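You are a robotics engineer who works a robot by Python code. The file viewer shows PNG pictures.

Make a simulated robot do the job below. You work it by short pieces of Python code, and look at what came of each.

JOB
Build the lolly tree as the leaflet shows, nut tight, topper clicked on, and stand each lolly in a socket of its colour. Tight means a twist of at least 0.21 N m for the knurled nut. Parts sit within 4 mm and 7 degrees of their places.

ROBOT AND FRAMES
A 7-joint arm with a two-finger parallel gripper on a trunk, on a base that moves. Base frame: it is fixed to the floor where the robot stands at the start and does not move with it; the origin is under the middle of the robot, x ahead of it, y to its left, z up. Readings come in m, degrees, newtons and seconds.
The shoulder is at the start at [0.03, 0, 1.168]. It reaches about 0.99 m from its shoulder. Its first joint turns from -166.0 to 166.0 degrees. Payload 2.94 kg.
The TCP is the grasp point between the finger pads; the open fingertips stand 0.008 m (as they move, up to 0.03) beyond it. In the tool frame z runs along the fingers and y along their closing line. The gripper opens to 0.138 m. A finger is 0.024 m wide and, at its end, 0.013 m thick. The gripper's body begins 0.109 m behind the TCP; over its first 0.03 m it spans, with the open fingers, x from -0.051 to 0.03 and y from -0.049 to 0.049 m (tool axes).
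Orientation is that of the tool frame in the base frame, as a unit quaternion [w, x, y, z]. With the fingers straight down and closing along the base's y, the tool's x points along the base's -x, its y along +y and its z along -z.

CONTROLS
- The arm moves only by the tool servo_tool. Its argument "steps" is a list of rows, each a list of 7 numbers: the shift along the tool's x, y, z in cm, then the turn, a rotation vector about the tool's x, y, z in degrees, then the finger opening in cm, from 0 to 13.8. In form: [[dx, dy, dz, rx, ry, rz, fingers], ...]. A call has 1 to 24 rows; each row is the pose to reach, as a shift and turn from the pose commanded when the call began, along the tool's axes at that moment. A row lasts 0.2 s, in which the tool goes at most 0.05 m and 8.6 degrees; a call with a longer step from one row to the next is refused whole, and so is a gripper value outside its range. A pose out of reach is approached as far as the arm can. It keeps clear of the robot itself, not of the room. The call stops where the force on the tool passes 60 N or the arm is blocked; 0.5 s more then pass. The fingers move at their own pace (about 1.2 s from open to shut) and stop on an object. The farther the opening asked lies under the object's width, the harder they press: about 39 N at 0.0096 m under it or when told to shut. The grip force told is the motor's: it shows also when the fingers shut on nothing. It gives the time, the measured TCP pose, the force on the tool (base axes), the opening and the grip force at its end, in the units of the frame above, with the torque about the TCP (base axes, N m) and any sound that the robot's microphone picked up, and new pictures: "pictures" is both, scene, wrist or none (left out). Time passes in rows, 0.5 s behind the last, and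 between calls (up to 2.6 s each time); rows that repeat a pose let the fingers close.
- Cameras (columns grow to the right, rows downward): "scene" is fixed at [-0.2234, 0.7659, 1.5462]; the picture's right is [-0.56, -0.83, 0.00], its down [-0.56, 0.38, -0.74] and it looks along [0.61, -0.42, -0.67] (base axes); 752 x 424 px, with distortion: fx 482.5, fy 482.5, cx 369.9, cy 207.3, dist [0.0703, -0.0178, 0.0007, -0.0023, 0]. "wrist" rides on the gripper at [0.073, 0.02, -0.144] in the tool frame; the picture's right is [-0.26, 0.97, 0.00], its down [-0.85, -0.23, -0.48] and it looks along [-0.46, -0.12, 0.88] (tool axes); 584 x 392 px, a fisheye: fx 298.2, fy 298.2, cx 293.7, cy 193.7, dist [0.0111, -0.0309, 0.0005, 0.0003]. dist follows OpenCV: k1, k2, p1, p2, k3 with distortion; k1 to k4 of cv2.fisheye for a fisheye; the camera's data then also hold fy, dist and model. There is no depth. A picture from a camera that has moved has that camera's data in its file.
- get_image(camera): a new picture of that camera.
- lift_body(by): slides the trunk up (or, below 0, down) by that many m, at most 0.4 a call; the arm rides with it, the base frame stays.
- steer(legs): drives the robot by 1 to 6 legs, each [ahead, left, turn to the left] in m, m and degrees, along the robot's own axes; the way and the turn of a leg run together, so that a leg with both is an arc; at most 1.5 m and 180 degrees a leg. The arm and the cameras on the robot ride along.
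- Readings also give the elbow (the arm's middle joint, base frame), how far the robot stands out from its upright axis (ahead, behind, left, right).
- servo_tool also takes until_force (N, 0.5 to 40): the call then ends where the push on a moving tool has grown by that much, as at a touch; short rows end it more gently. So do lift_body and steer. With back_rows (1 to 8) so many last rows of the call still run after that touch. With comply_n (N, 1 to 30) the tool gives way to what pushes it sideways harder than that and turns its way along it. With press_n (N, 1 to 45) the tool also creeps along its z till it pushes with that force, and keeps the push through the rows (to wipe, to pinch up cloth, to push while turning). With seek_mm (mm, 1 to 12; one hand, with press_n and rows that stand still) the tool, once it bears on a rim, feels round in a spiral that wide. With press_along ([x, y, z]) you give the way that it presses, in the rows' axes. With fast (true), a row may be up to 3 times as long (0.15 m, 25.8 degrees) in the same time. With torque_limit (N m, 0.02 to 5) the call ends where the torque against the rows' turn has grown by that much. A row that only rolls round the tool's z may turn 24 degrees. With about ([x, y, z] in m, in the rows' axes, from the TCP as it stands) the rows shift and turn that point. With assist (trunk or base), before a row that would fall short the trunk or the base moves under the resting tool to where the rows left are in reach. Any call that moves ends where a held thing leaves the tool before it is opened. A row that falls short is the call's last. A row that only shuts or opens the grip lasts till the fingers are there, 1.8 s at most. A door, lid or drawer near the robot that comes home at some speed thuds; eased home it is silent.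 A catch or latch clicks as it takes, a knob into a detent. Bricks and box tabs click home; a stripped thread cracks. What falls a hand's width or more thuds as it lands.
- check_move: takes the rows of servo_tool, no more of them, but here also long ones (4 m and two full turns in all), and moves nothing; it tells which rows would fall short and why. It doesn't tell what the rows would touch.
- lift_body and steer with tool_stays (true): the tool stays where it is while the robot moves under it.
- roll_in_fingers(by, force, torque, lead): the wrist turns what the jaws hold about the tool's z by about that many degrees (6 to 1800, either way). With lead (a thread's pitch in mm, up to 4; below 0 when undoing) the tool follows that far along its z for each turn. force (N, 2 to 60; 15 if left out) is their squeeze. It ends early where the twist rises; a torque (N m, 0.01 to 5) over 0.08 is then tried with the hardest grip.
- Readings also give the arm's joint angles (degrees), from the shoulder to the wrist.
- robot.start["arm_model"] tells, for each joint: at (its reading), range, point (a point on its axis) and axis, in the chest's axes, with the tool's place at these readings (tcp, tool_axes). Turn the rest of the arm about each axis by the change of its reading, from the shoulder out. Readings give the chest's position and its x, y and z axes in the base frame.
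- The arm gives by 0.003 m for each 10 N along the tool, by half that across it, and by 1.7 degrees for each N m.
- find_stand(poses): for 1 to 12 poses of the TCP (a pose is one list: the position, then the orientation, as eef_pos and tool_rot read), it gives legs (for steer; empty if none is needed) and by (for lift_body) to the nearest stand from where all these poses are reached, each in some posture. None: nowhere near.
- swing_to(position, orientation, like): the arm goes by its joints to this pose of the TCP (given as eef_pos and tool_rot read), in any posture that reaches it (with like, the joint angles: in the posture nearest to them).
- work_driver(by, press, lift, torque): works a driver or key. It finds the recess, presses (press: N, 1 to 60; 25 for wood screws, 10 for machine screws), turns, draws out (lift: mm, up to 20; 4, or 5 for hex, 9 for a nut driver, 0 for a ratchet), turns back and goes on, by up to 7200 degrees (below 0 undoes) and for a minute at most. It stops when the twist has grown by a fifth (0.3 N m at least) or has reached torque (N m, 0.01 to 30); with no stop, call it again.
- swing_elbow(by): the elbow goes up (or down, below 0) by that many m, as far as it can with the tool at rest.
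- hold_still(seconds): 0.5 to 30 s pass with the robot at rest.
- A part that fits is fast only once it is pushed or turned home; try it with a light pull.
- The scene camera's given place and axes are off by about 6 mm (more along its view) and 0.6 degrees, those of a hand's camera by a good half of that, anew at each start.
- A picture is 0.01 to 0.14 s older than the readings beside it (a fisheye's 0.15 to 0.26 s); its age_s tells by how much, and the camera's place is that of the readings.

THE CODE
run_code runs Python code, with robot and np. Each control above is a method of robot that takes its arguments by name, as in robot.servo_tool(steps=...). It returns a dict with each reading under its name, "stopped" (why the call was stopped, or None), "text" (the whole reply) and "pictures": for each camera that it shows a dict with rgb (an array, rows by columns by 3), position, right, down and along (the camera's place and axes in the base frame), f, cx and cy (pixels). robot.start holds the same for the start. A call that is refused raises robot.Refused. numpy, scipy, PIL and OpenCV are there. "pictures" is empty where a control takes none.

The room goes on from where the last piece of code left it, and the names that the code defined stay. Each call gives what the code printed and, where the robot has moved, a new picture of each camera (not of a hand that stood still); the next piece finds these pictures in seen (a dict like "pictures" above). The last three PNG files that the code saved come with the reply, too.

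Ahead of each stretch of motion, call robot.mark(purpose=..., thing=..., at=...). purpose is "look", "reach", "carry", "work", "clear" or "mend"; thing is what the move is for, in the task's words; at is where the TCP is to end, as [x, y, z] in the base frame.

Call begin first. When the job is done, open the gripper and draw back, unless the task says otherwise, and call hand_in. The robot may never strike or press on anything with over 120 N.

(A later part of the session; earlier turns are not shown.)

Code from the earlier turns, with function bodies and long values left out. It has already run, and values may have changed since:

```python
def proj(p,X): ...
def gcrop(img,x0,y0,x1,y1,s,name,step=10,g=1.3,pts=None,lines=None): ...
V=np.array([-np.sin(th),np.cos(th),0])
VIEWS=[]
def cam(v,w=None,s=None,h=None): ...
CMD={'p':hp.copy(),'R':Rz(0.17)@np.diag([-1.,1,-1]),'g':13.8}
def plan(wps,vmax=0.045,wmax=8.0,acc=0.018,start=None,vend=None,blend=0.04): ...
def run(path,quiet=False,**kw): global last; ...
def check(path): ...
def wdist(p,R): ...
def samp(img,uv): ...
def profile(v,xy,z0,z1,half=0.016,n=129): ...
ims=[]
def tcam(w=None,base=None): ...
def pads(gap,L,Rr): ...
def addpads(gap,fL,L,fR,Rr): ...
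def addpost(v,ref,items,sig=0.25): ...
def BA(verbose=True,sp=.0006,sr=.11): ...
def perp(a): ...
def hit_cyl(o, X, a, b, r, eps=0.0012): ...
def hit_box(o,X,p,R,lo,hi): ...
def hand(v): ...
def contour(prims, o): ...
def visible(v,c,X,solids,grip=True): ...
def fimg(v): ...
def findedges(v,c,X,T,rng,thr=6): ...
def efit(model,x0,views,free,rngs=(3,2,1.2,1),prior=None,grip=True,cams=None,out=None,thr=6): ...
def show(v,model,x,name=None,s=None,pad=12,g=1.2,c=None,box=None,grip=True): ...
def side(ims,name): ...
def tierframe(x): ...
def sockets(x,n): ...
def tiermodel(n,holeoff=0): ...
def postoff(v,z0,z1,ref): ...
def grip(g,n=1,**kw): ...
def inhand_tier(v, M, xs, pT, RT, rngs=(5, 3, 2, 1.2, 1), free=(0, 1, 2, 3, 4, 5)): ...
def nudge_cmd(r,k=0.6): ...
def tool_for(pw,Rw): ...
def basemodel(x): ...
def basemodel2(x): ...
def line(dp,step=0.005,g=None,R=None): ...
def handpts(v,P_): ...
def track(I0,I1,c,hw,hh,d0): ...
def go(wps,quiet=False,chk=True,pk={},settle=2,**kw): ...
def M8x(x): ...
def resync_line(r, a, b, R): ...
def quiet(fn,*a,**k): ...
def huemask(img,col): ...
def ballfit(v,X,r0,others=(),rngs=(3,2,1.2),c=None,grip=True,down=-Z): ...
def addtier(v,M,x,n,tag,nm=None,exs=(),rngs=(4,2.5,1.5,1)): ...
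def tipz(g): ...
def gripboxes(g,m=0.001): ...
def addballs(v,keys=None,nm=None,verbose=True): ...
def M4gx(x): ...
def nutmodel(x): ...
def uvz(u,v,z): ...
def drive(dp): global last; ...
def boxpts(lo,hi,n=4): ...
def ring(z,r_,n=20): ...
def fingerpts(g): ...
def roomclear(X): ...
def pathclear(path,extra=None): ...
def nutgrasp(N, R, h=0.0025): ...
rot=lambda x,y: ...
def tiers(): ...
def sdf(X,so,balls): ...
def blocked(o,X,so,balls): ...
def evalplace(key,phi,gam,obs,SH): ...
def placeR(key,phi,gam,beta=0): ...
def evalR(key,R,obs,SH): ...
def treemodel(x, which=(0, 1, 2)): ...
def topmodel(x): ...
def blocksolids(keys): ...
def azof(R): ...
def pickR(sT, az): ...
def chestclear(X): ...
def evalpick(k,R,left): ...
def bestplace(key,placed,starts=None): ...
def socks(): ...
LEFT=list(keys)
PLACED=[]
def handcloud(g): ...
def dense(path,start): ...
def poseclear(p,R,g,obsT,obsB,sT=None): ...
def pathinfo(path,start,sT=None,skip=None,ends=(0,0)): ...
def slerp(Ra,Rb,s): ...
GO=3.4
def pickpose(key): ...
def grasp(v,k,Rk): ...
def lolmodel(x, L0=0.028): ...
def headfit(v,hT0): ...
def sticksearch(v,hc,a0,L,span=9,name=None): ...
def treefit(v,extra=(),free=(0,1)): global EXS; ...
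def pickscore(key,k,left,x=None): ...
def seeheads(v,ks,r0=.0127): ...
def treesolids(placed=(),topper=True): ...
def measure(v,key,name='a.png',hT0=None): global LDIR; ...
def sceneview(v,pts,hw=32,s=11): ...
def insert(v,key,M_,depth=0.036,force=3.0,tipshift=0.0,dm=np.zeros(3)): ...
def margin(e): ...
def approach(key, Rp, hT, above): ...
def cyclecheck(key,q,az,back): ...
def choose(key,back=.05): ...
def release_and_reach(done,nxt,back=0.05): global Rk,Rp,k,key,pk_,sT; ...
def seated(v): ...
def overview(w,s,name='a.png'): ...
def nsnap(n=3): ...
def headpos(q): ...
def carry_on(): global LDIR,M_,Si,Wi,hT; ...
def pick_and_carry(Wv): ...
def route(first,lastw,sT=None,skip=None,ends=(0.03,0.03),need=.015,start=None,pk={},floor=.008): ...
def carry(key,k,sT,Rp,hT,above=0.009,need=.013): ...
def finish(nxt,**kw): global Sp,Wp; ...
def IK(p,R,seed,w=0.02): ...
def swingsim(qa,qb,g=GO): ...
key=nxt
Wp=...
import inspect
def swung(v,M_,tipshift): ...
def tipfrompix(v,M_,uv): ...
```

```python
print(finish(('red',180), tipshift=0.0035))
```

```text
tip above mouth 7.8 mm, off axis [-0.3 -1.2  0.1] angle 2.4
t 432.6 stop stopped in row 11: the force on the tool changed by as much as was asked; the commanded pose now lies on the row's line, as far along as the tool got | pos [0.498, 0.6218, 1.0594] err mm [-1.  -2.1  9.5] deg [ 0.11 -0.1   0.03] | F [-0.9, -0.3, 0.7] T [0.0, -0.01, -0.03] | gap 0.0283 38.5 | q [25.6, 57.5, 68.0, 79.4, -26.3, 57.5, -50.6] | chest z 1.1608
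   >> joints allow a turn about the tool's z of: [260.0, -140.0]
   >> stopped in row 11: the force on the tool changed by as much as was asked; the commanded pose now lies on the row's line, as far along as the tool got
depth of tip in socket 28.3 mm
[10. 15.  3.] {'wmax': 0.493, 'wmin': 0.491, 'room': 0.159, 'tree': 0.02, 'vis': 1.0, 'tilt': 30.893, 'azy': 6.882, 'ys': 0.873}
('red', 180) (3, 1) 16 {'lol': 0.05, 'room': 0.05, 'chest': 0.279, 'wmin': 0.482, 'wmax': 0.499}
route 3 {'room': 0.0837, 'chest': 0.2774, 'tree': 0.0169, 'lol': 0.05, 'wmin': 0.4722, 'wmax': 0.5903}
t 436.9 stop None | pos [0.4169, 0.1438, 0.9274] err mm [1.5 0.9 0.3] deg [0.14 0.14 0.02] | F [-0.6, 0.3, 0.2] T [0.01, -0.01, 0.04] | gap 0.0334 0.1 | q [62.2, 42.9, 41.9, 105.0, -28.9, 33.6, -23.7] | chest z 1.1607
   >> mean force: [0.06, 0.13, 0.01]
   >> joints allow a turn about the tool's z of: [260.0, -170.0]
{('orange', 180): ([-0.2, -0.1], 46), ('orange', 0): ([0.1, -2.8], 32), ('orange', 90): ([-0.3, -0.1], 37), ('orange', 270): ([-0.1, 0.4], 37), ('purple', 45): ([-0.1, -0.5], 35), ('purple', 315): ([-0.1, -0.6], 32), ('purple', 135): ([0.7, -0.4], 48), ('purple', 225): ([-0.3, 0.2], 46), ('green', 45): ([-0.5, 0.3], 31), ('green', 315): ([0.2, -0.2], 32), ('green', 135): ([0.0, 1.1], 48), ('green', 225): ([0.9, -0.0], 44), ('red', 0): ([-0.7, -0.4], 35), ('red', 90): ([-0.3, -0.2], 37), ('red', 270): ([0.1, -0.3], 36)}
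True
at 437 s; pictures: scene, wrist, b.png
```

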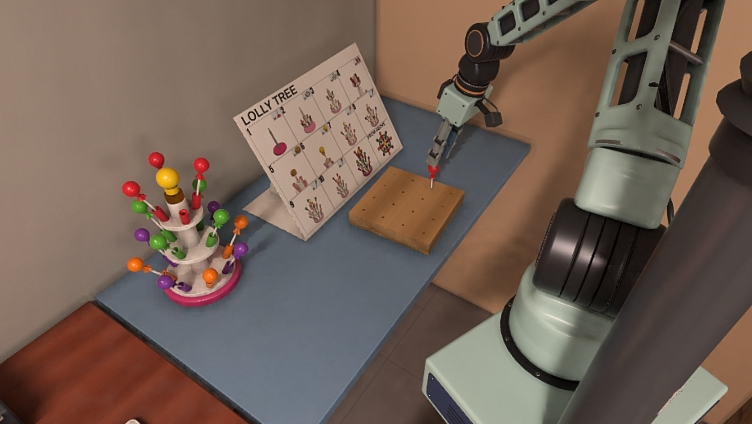

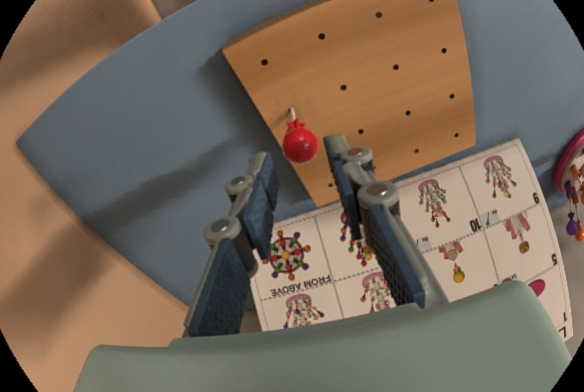

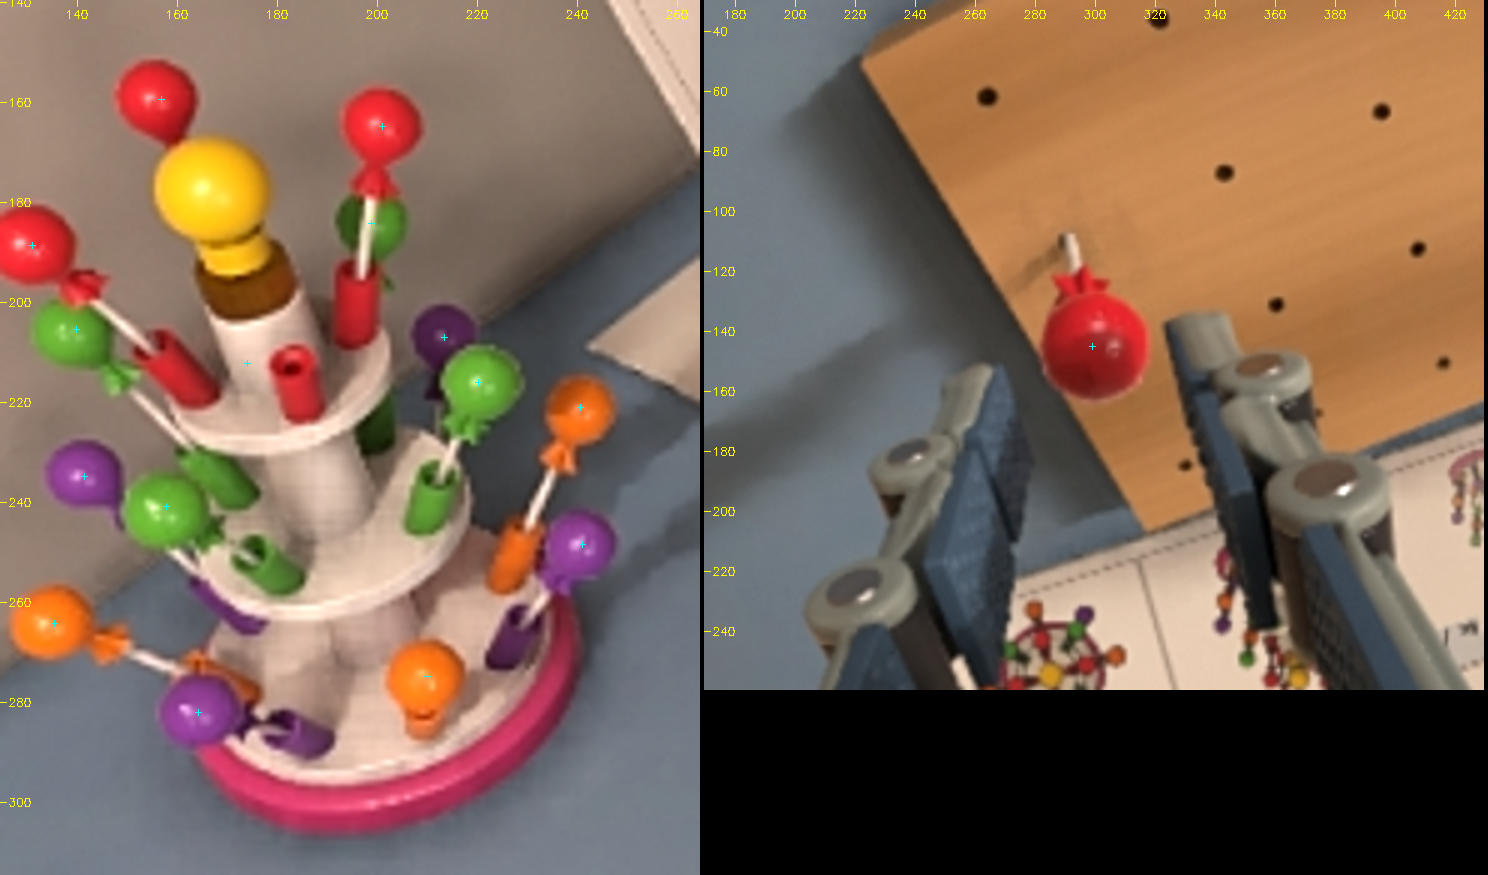

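```python
pick_and_carry(Wp)
```

```text
head offset mm [-0.1064  0.3473 -0.028 ] 1 True
t 439.0 stop None | pos [0.4228, 0.1462, 0.8926] err mm [-0.9  0.4 -0.5] deg [0.07 0.09 0.05] | F [0.1, 0.3, -0.4] T [-0.02, -0.02, -0.01] | gap 0.0271 32.4 | q [58.6, 46.6, 38.2, 104.2, -31.1, 29.9, -22.0] | chest z 1.1607
   >> mean force: [-0.11, 0.05, -0.07]
   >> joints allow a turn about the tool's z of: [270.0, -170.0]
head in tool [-0.7  0.3 19.7]
route 3 {'room': 0.1565, 'chest': 0.2206, 'tree': 0.05, 'lol': 0.05, 'stick': 0.0246, 'wmin': 0.4114, 'wmax': 0.4966}
t 443.3 stop None | pos [0.4243, 0.6837, 1.0945] err mm [-1.4 -0.1 -0.7] deg [0.11 0.14 0.14] | F [-0.9, -0.3, 1.0] T [0.03, 0.0, 0.0] | gap 0.0271 32.0 | q [-6.9, 24.9, 42.6, 103.2, -54.1, 44.6, 71.8] | chest z 1.1611
   >> mean force: [0.03, 0.02, -0.34]
   >> joints allow a turn about the tool's z of: [110.0, -250.0]
head in tool [-0.9  0.3 19.6] stick turned 1.9 score 23.3 tree [-1. -0.] 471 med 0.28
at 443 s; pictures: scene, wrist, a.png
```

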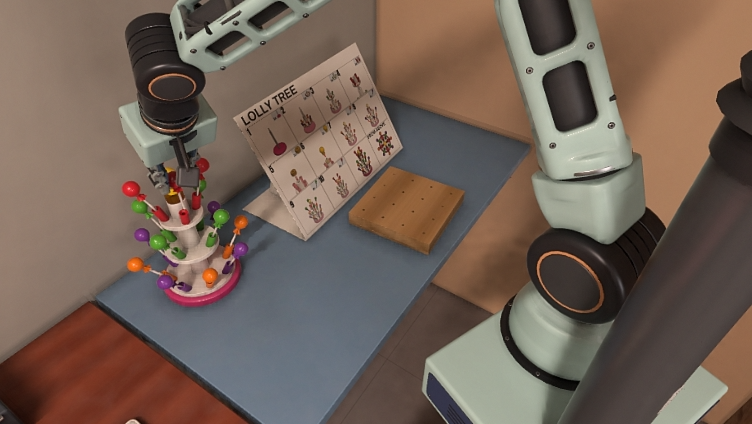

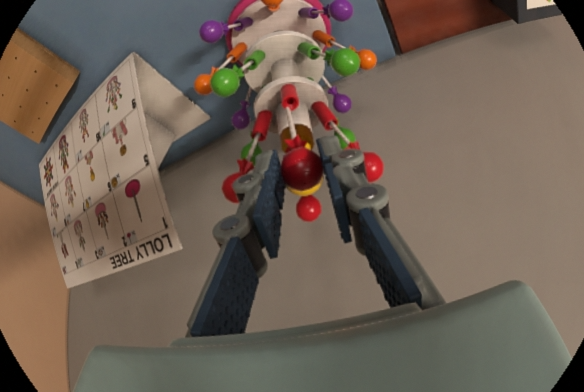

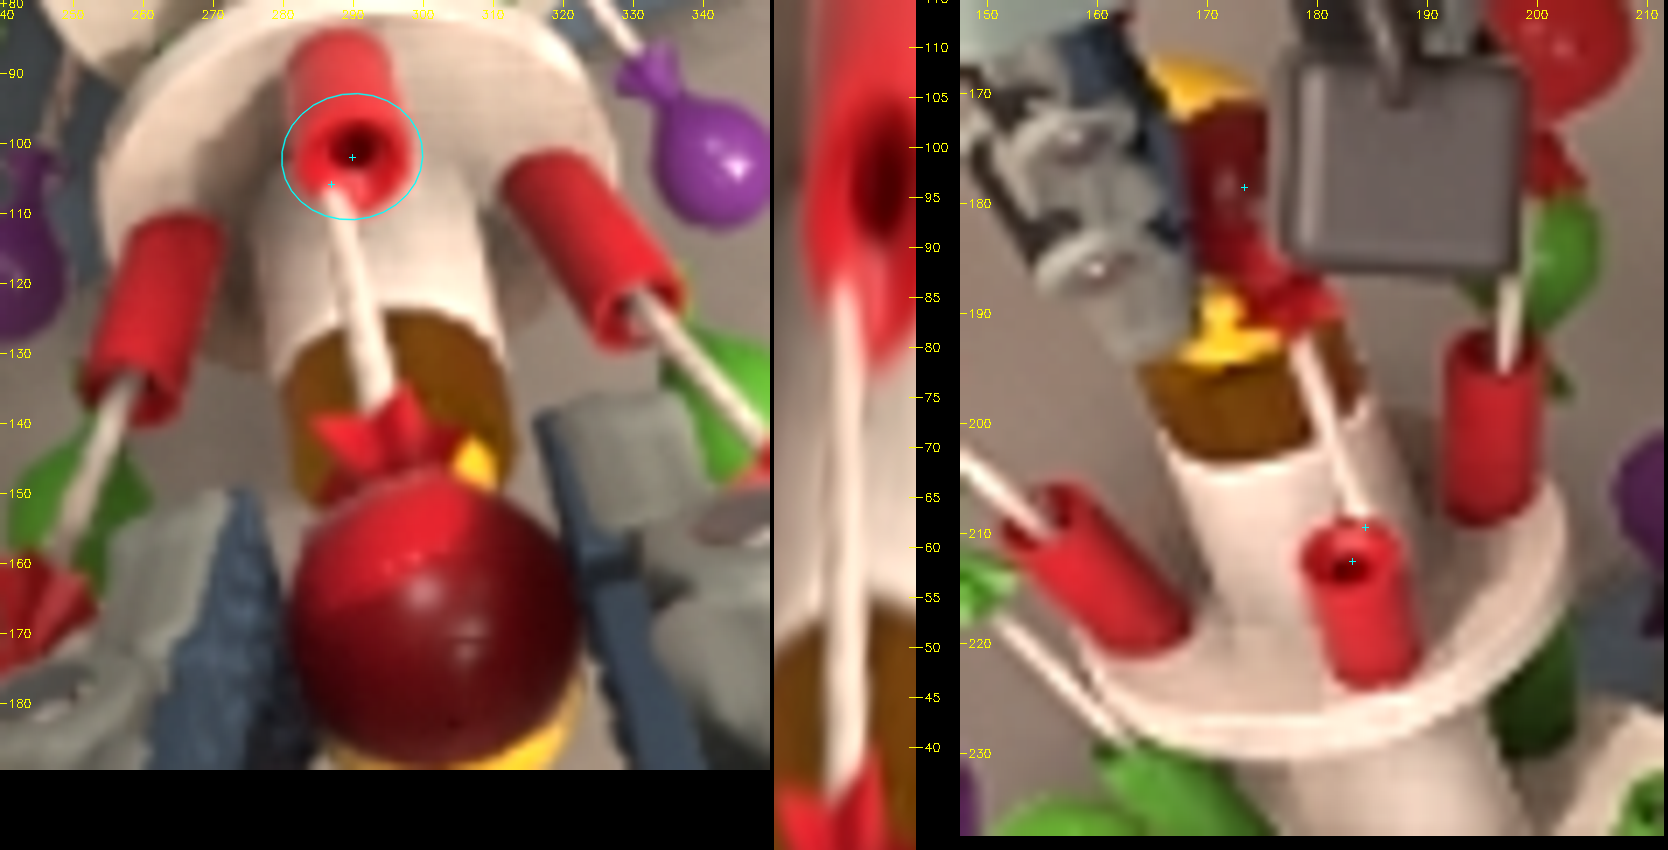

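```python
ok=finish(None, tipshift=-0.001); print(ok)
if ok:
    PLACED.append(key)
    p0,R0_=CMD['p'].copy(),CMD['R'].copy()
    pend=p0-R0_[:,2]*.17-V*.04
    w=[(p0-R0_[:,2]*.05,R0_,GO),(pend,R0_,6.0)]
    st=(p0,R0_,GO); path=plan(w,start=st,blend=.03)
    e=pathinfo(path,st,None,None,(0.028,0)); t=check(path); print(e,t)
    if t.startswith('every row') and margin(e)>.008:
        robot.mark(purpose='clear',thing='red lolly',at=pend.tolist())
        run([(p0,R0_,GO)],quiet=True)
        go(w,pk=dict(blend=.03))
        Wf,Sf=nsnap(6); print(seated(Sf))
        side([gcrop(Sf['rgb'],110,135,270,315,5,None,20,1.2),gcrop(Wf['rgb'],190,0,390,220,4,None,20,1.2)],'b.png')
```

```text
tip above mouth 9.2 mm, off axis [ 1.1 -2.8 -0.3] angle 1.7
t 446.1 stop stopped in row 11: the force on the tool changed by as much as was asked; the commanded pose now lies on the row's line, as far along as the tool got | pos [0.4345, 0.6855, 1.0589] err mm [-5.1  0.9  8.6] deg [ 0.08 -0.13  0.11] | F [-0.7, -0.1, 0.6] T [0.01, 0.05, 0.02] | gap 0.0271 32.6 | q [-8.6, 28.0, 39.2, 104.5, -58.8, 39.7, 75.7] | chest z 1.161
   >> joints allow a turn about the tool's z of: [190.0, -250.0]
   >> stopped in row 11: the force on the tool changed by as much as was asked; the commanded pose now lies on the row's line, as far along as the tool got
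depth of tip in socket 28.5 mm
True
{'room': 0.1742, 'chest': 0.2298, 'tree': 0.0136, 'lol': 0.05, 'wmin': 0.4704, 'wmax': 0.4832} every row is in reach
t 449.2 stop None | pos [0.3622, 0.6363, 1.2048] err mm [-2.8  0.3 -0.7] deg [-0.24 -0.04  0.38] | F [0.2, -0.6, 0.6] T [-0.01, 0.0, 0.01] | gap 0.0597 0.1 | q [6.5, 2.2, 48.6, 107.7, -25.7, 47.2, 47.9] | chest z 1.1611
   >> mean force: [0.02, -0.03, -0.27]
   >> joints allow a turn about the tool's z of: [120.0, -220.0]
{('orange', 180): ([-0.2, -0.1], 48), ('orange', 0): ([1.1, -2.9], 32), ('orange', 90): ([-0.3, -0.1], 37), ('orange', 270): ([-0.1, 0.3], 37), ('purple', 45): ([-0.1, -0.5], 35), ('purple', 315): ([-0.1, -0.6], 32), ('purple', 135): ([0.6, -0.4], 48), ('purple', 225): ([-0.4, 0.2], 47), ('green', 45): ([-0.2, 0.2], 31), ('green', 315): ([0.1, -0.2], 32), ('green', 135): ([0.0, 1.1], 48), ('green', 225): ([0.9, -0.1], 43), ('red', 0): ([-0.7, -0.4], 35), ('red', 90): ([-0.4, -0.2], 37), ('red', 270): ([0.1, -0.3], 36), ('red', 180): ([-0.5, -0.1], 48)}
at 449 s; pictures: scene, wrist, b.png
```

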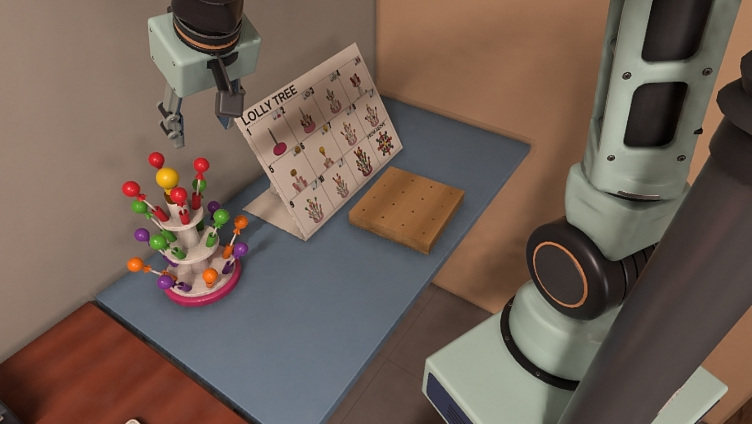

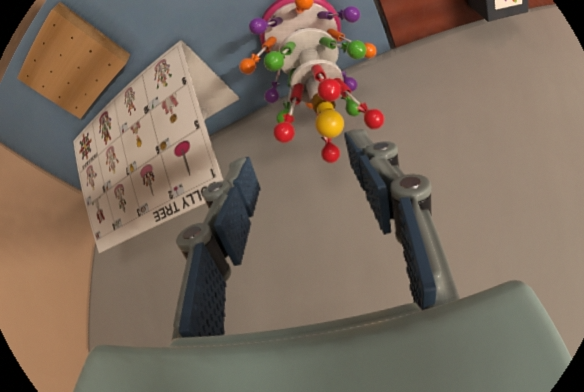

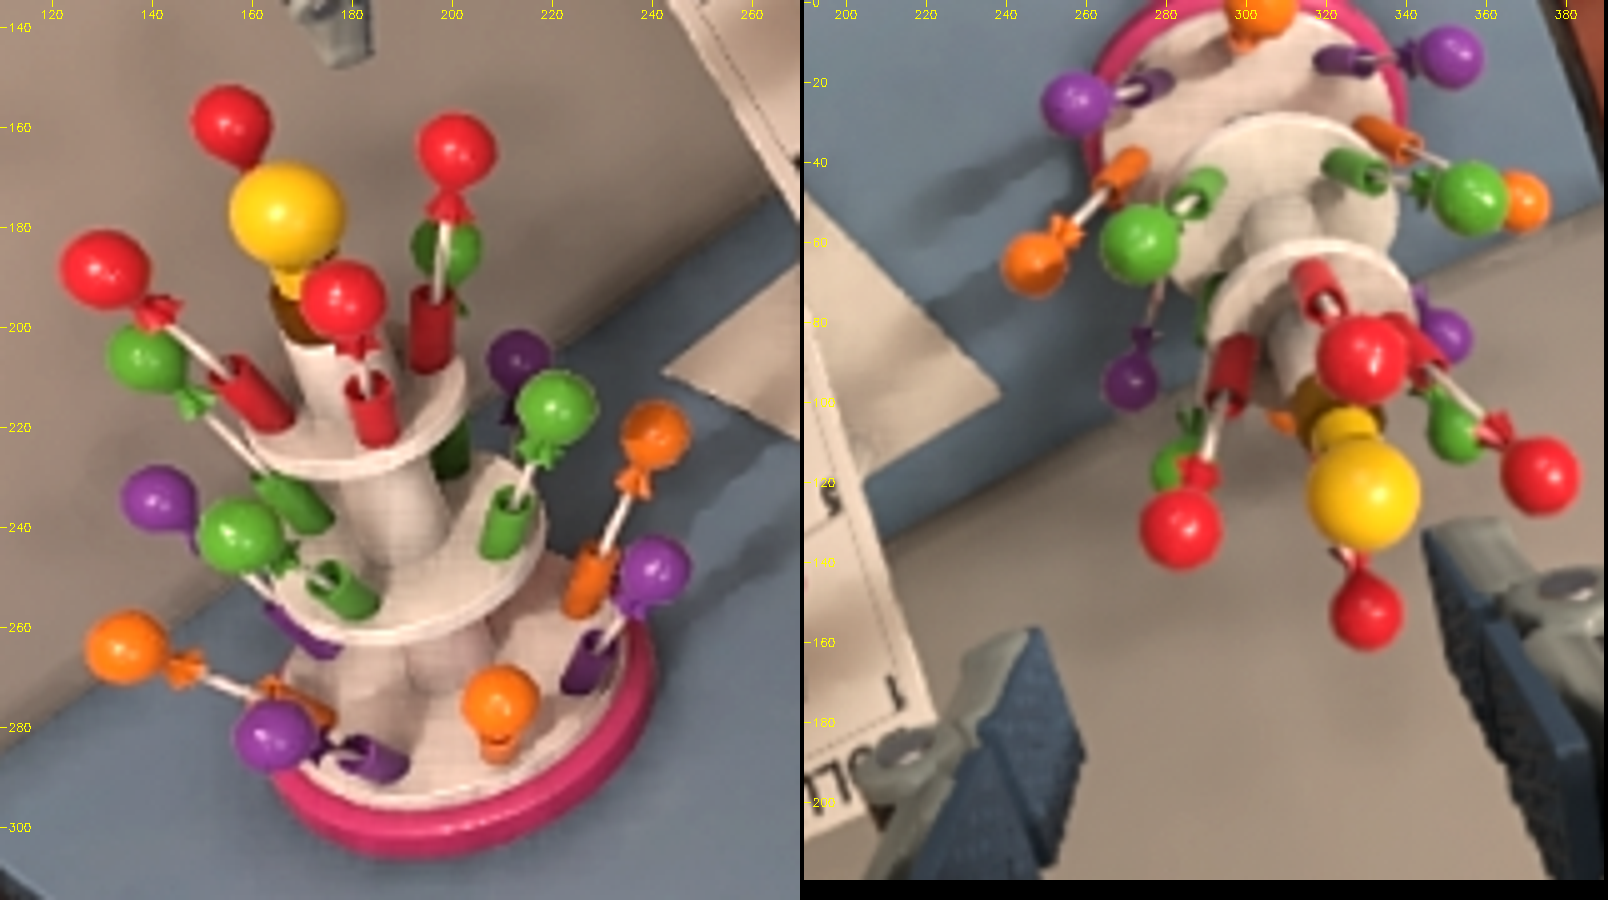

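```python
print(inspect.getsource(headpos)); print(list(VIEWS.keys())[-24:])
H=np.array([headpos(q) for q in PLACED]); print(len(PLACED),LEFT)
ims=[gcrop(Wf['rgb'],230,0,390,180,4,None,20,1.2,pts=proj(cam(Wf),H))]
best=[]
for n_,v in list(VIEWS.items())[-60:]:
    try:
        c=cam(v)
        if c['model']!='fisheye': continue
        p_,_=hand(v)
        if np.linalg.norm(p_-np.array([0.4958,0.7485,1.0973]))<.005 or np.linalg.norm(p_-np.array([0.5583,0.6215,1.0185]))<.005: best.append(v)
    except Exception as ex: pass
print(len(best))
for v in best[:2]:
    uv=proj(cam(v),[headpos(('orange',0))])[0].astype(int); x0,y0=max(0,uv[0]-60),max(0,uv[1]-70)
    ims.append(gcrop(v['rgb'],x0,y0,x0+120,y0+140,4,None,20,1.2,pts=proj(cam(v),H[:8])))
side(ims,'b.png')
```

```text
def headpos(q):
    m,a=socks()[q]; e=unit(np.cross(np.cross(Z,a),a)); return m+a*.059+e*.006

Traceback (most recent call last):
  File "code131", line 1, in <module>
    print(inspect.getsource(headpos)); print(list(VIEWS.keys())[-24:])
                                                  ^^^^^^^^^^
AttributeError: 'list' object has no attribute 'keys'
at 449 s; pictures: none, as the robot has not moved
```

```python
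print(len(VIEWS), type(VIEWS[-1]))
H=np.array([headpos(q) for q in PLACED]); print(len(PLACED),LEFT)
ims=[gcrop(Wf['rgb'],230,0,390,180,4,None,20,1.2,pts=proj(cam(Wf),H))]
best=[]
for v in VIEWS[-120:]:
    try:
        c=cam(v)
        if c['model']!='fisheye': continue
        p_,_=hand(v)
        if np.linalg.norm(p_-np.array([0.4958,0.7485,1.0973]))<.005 or np.linalg.norm(p_-np.array([0.5583,0.6215,1.0185]))<.005: best.append(v)
    except Exception as ex: pass
print(len(best))
for v in best[:2]:
    uv=proj(cam(v),[headpos(('orange',0))])[0].astype(int); x0,y0=max(0,uv[0]-60),max(0,uv[1]-70)
    ims.append(gcrop(v['rgb'],x0,y0,x0+120,y0+140,4,None,20,1.2,pts=proj(cam(v),H[:8])))
side(ims,'b.png')
```

```text
178 <class 'dict'>
16 []
2
at 449 s; pictures: b.png
```

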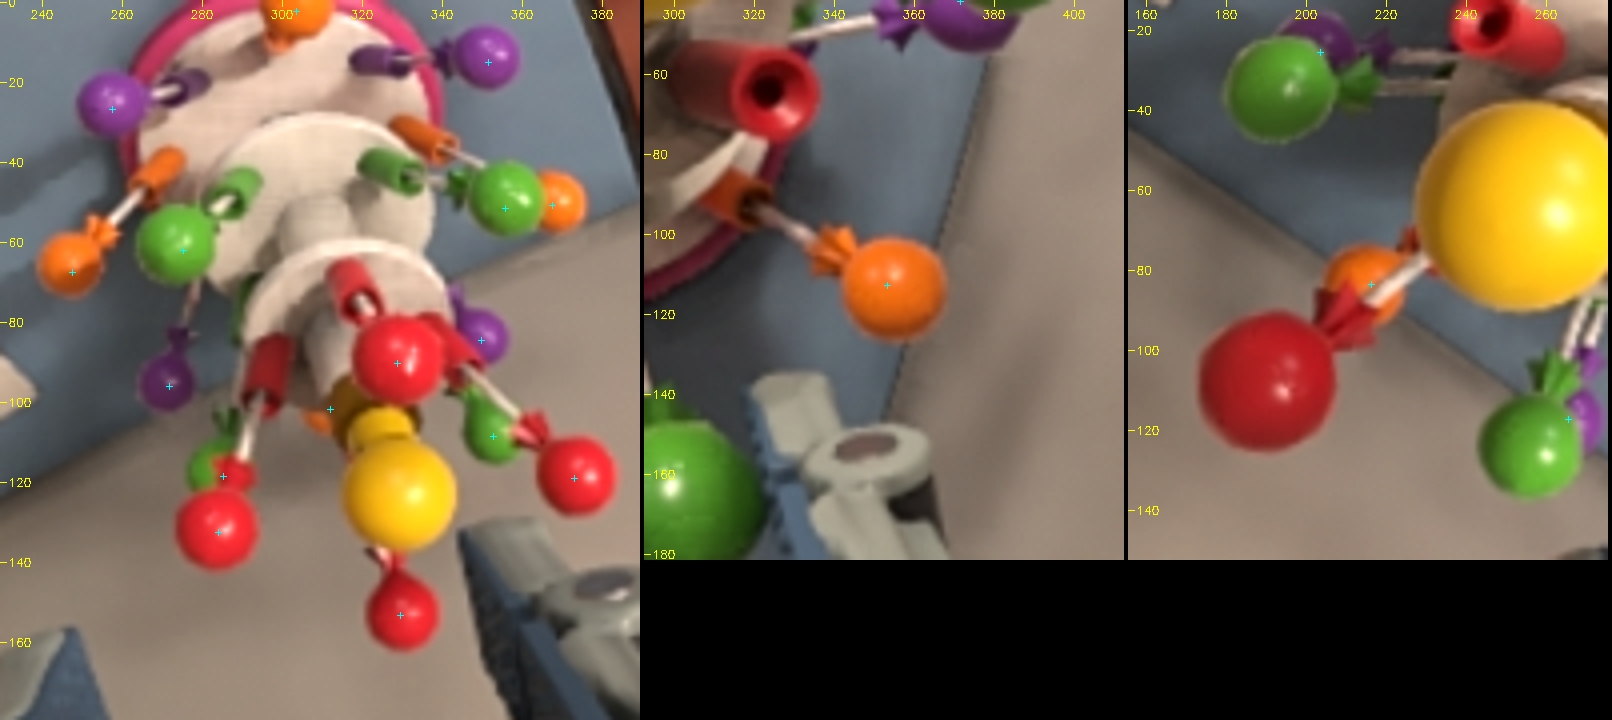

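Request:
hand_in()

```text
Handed in.
```

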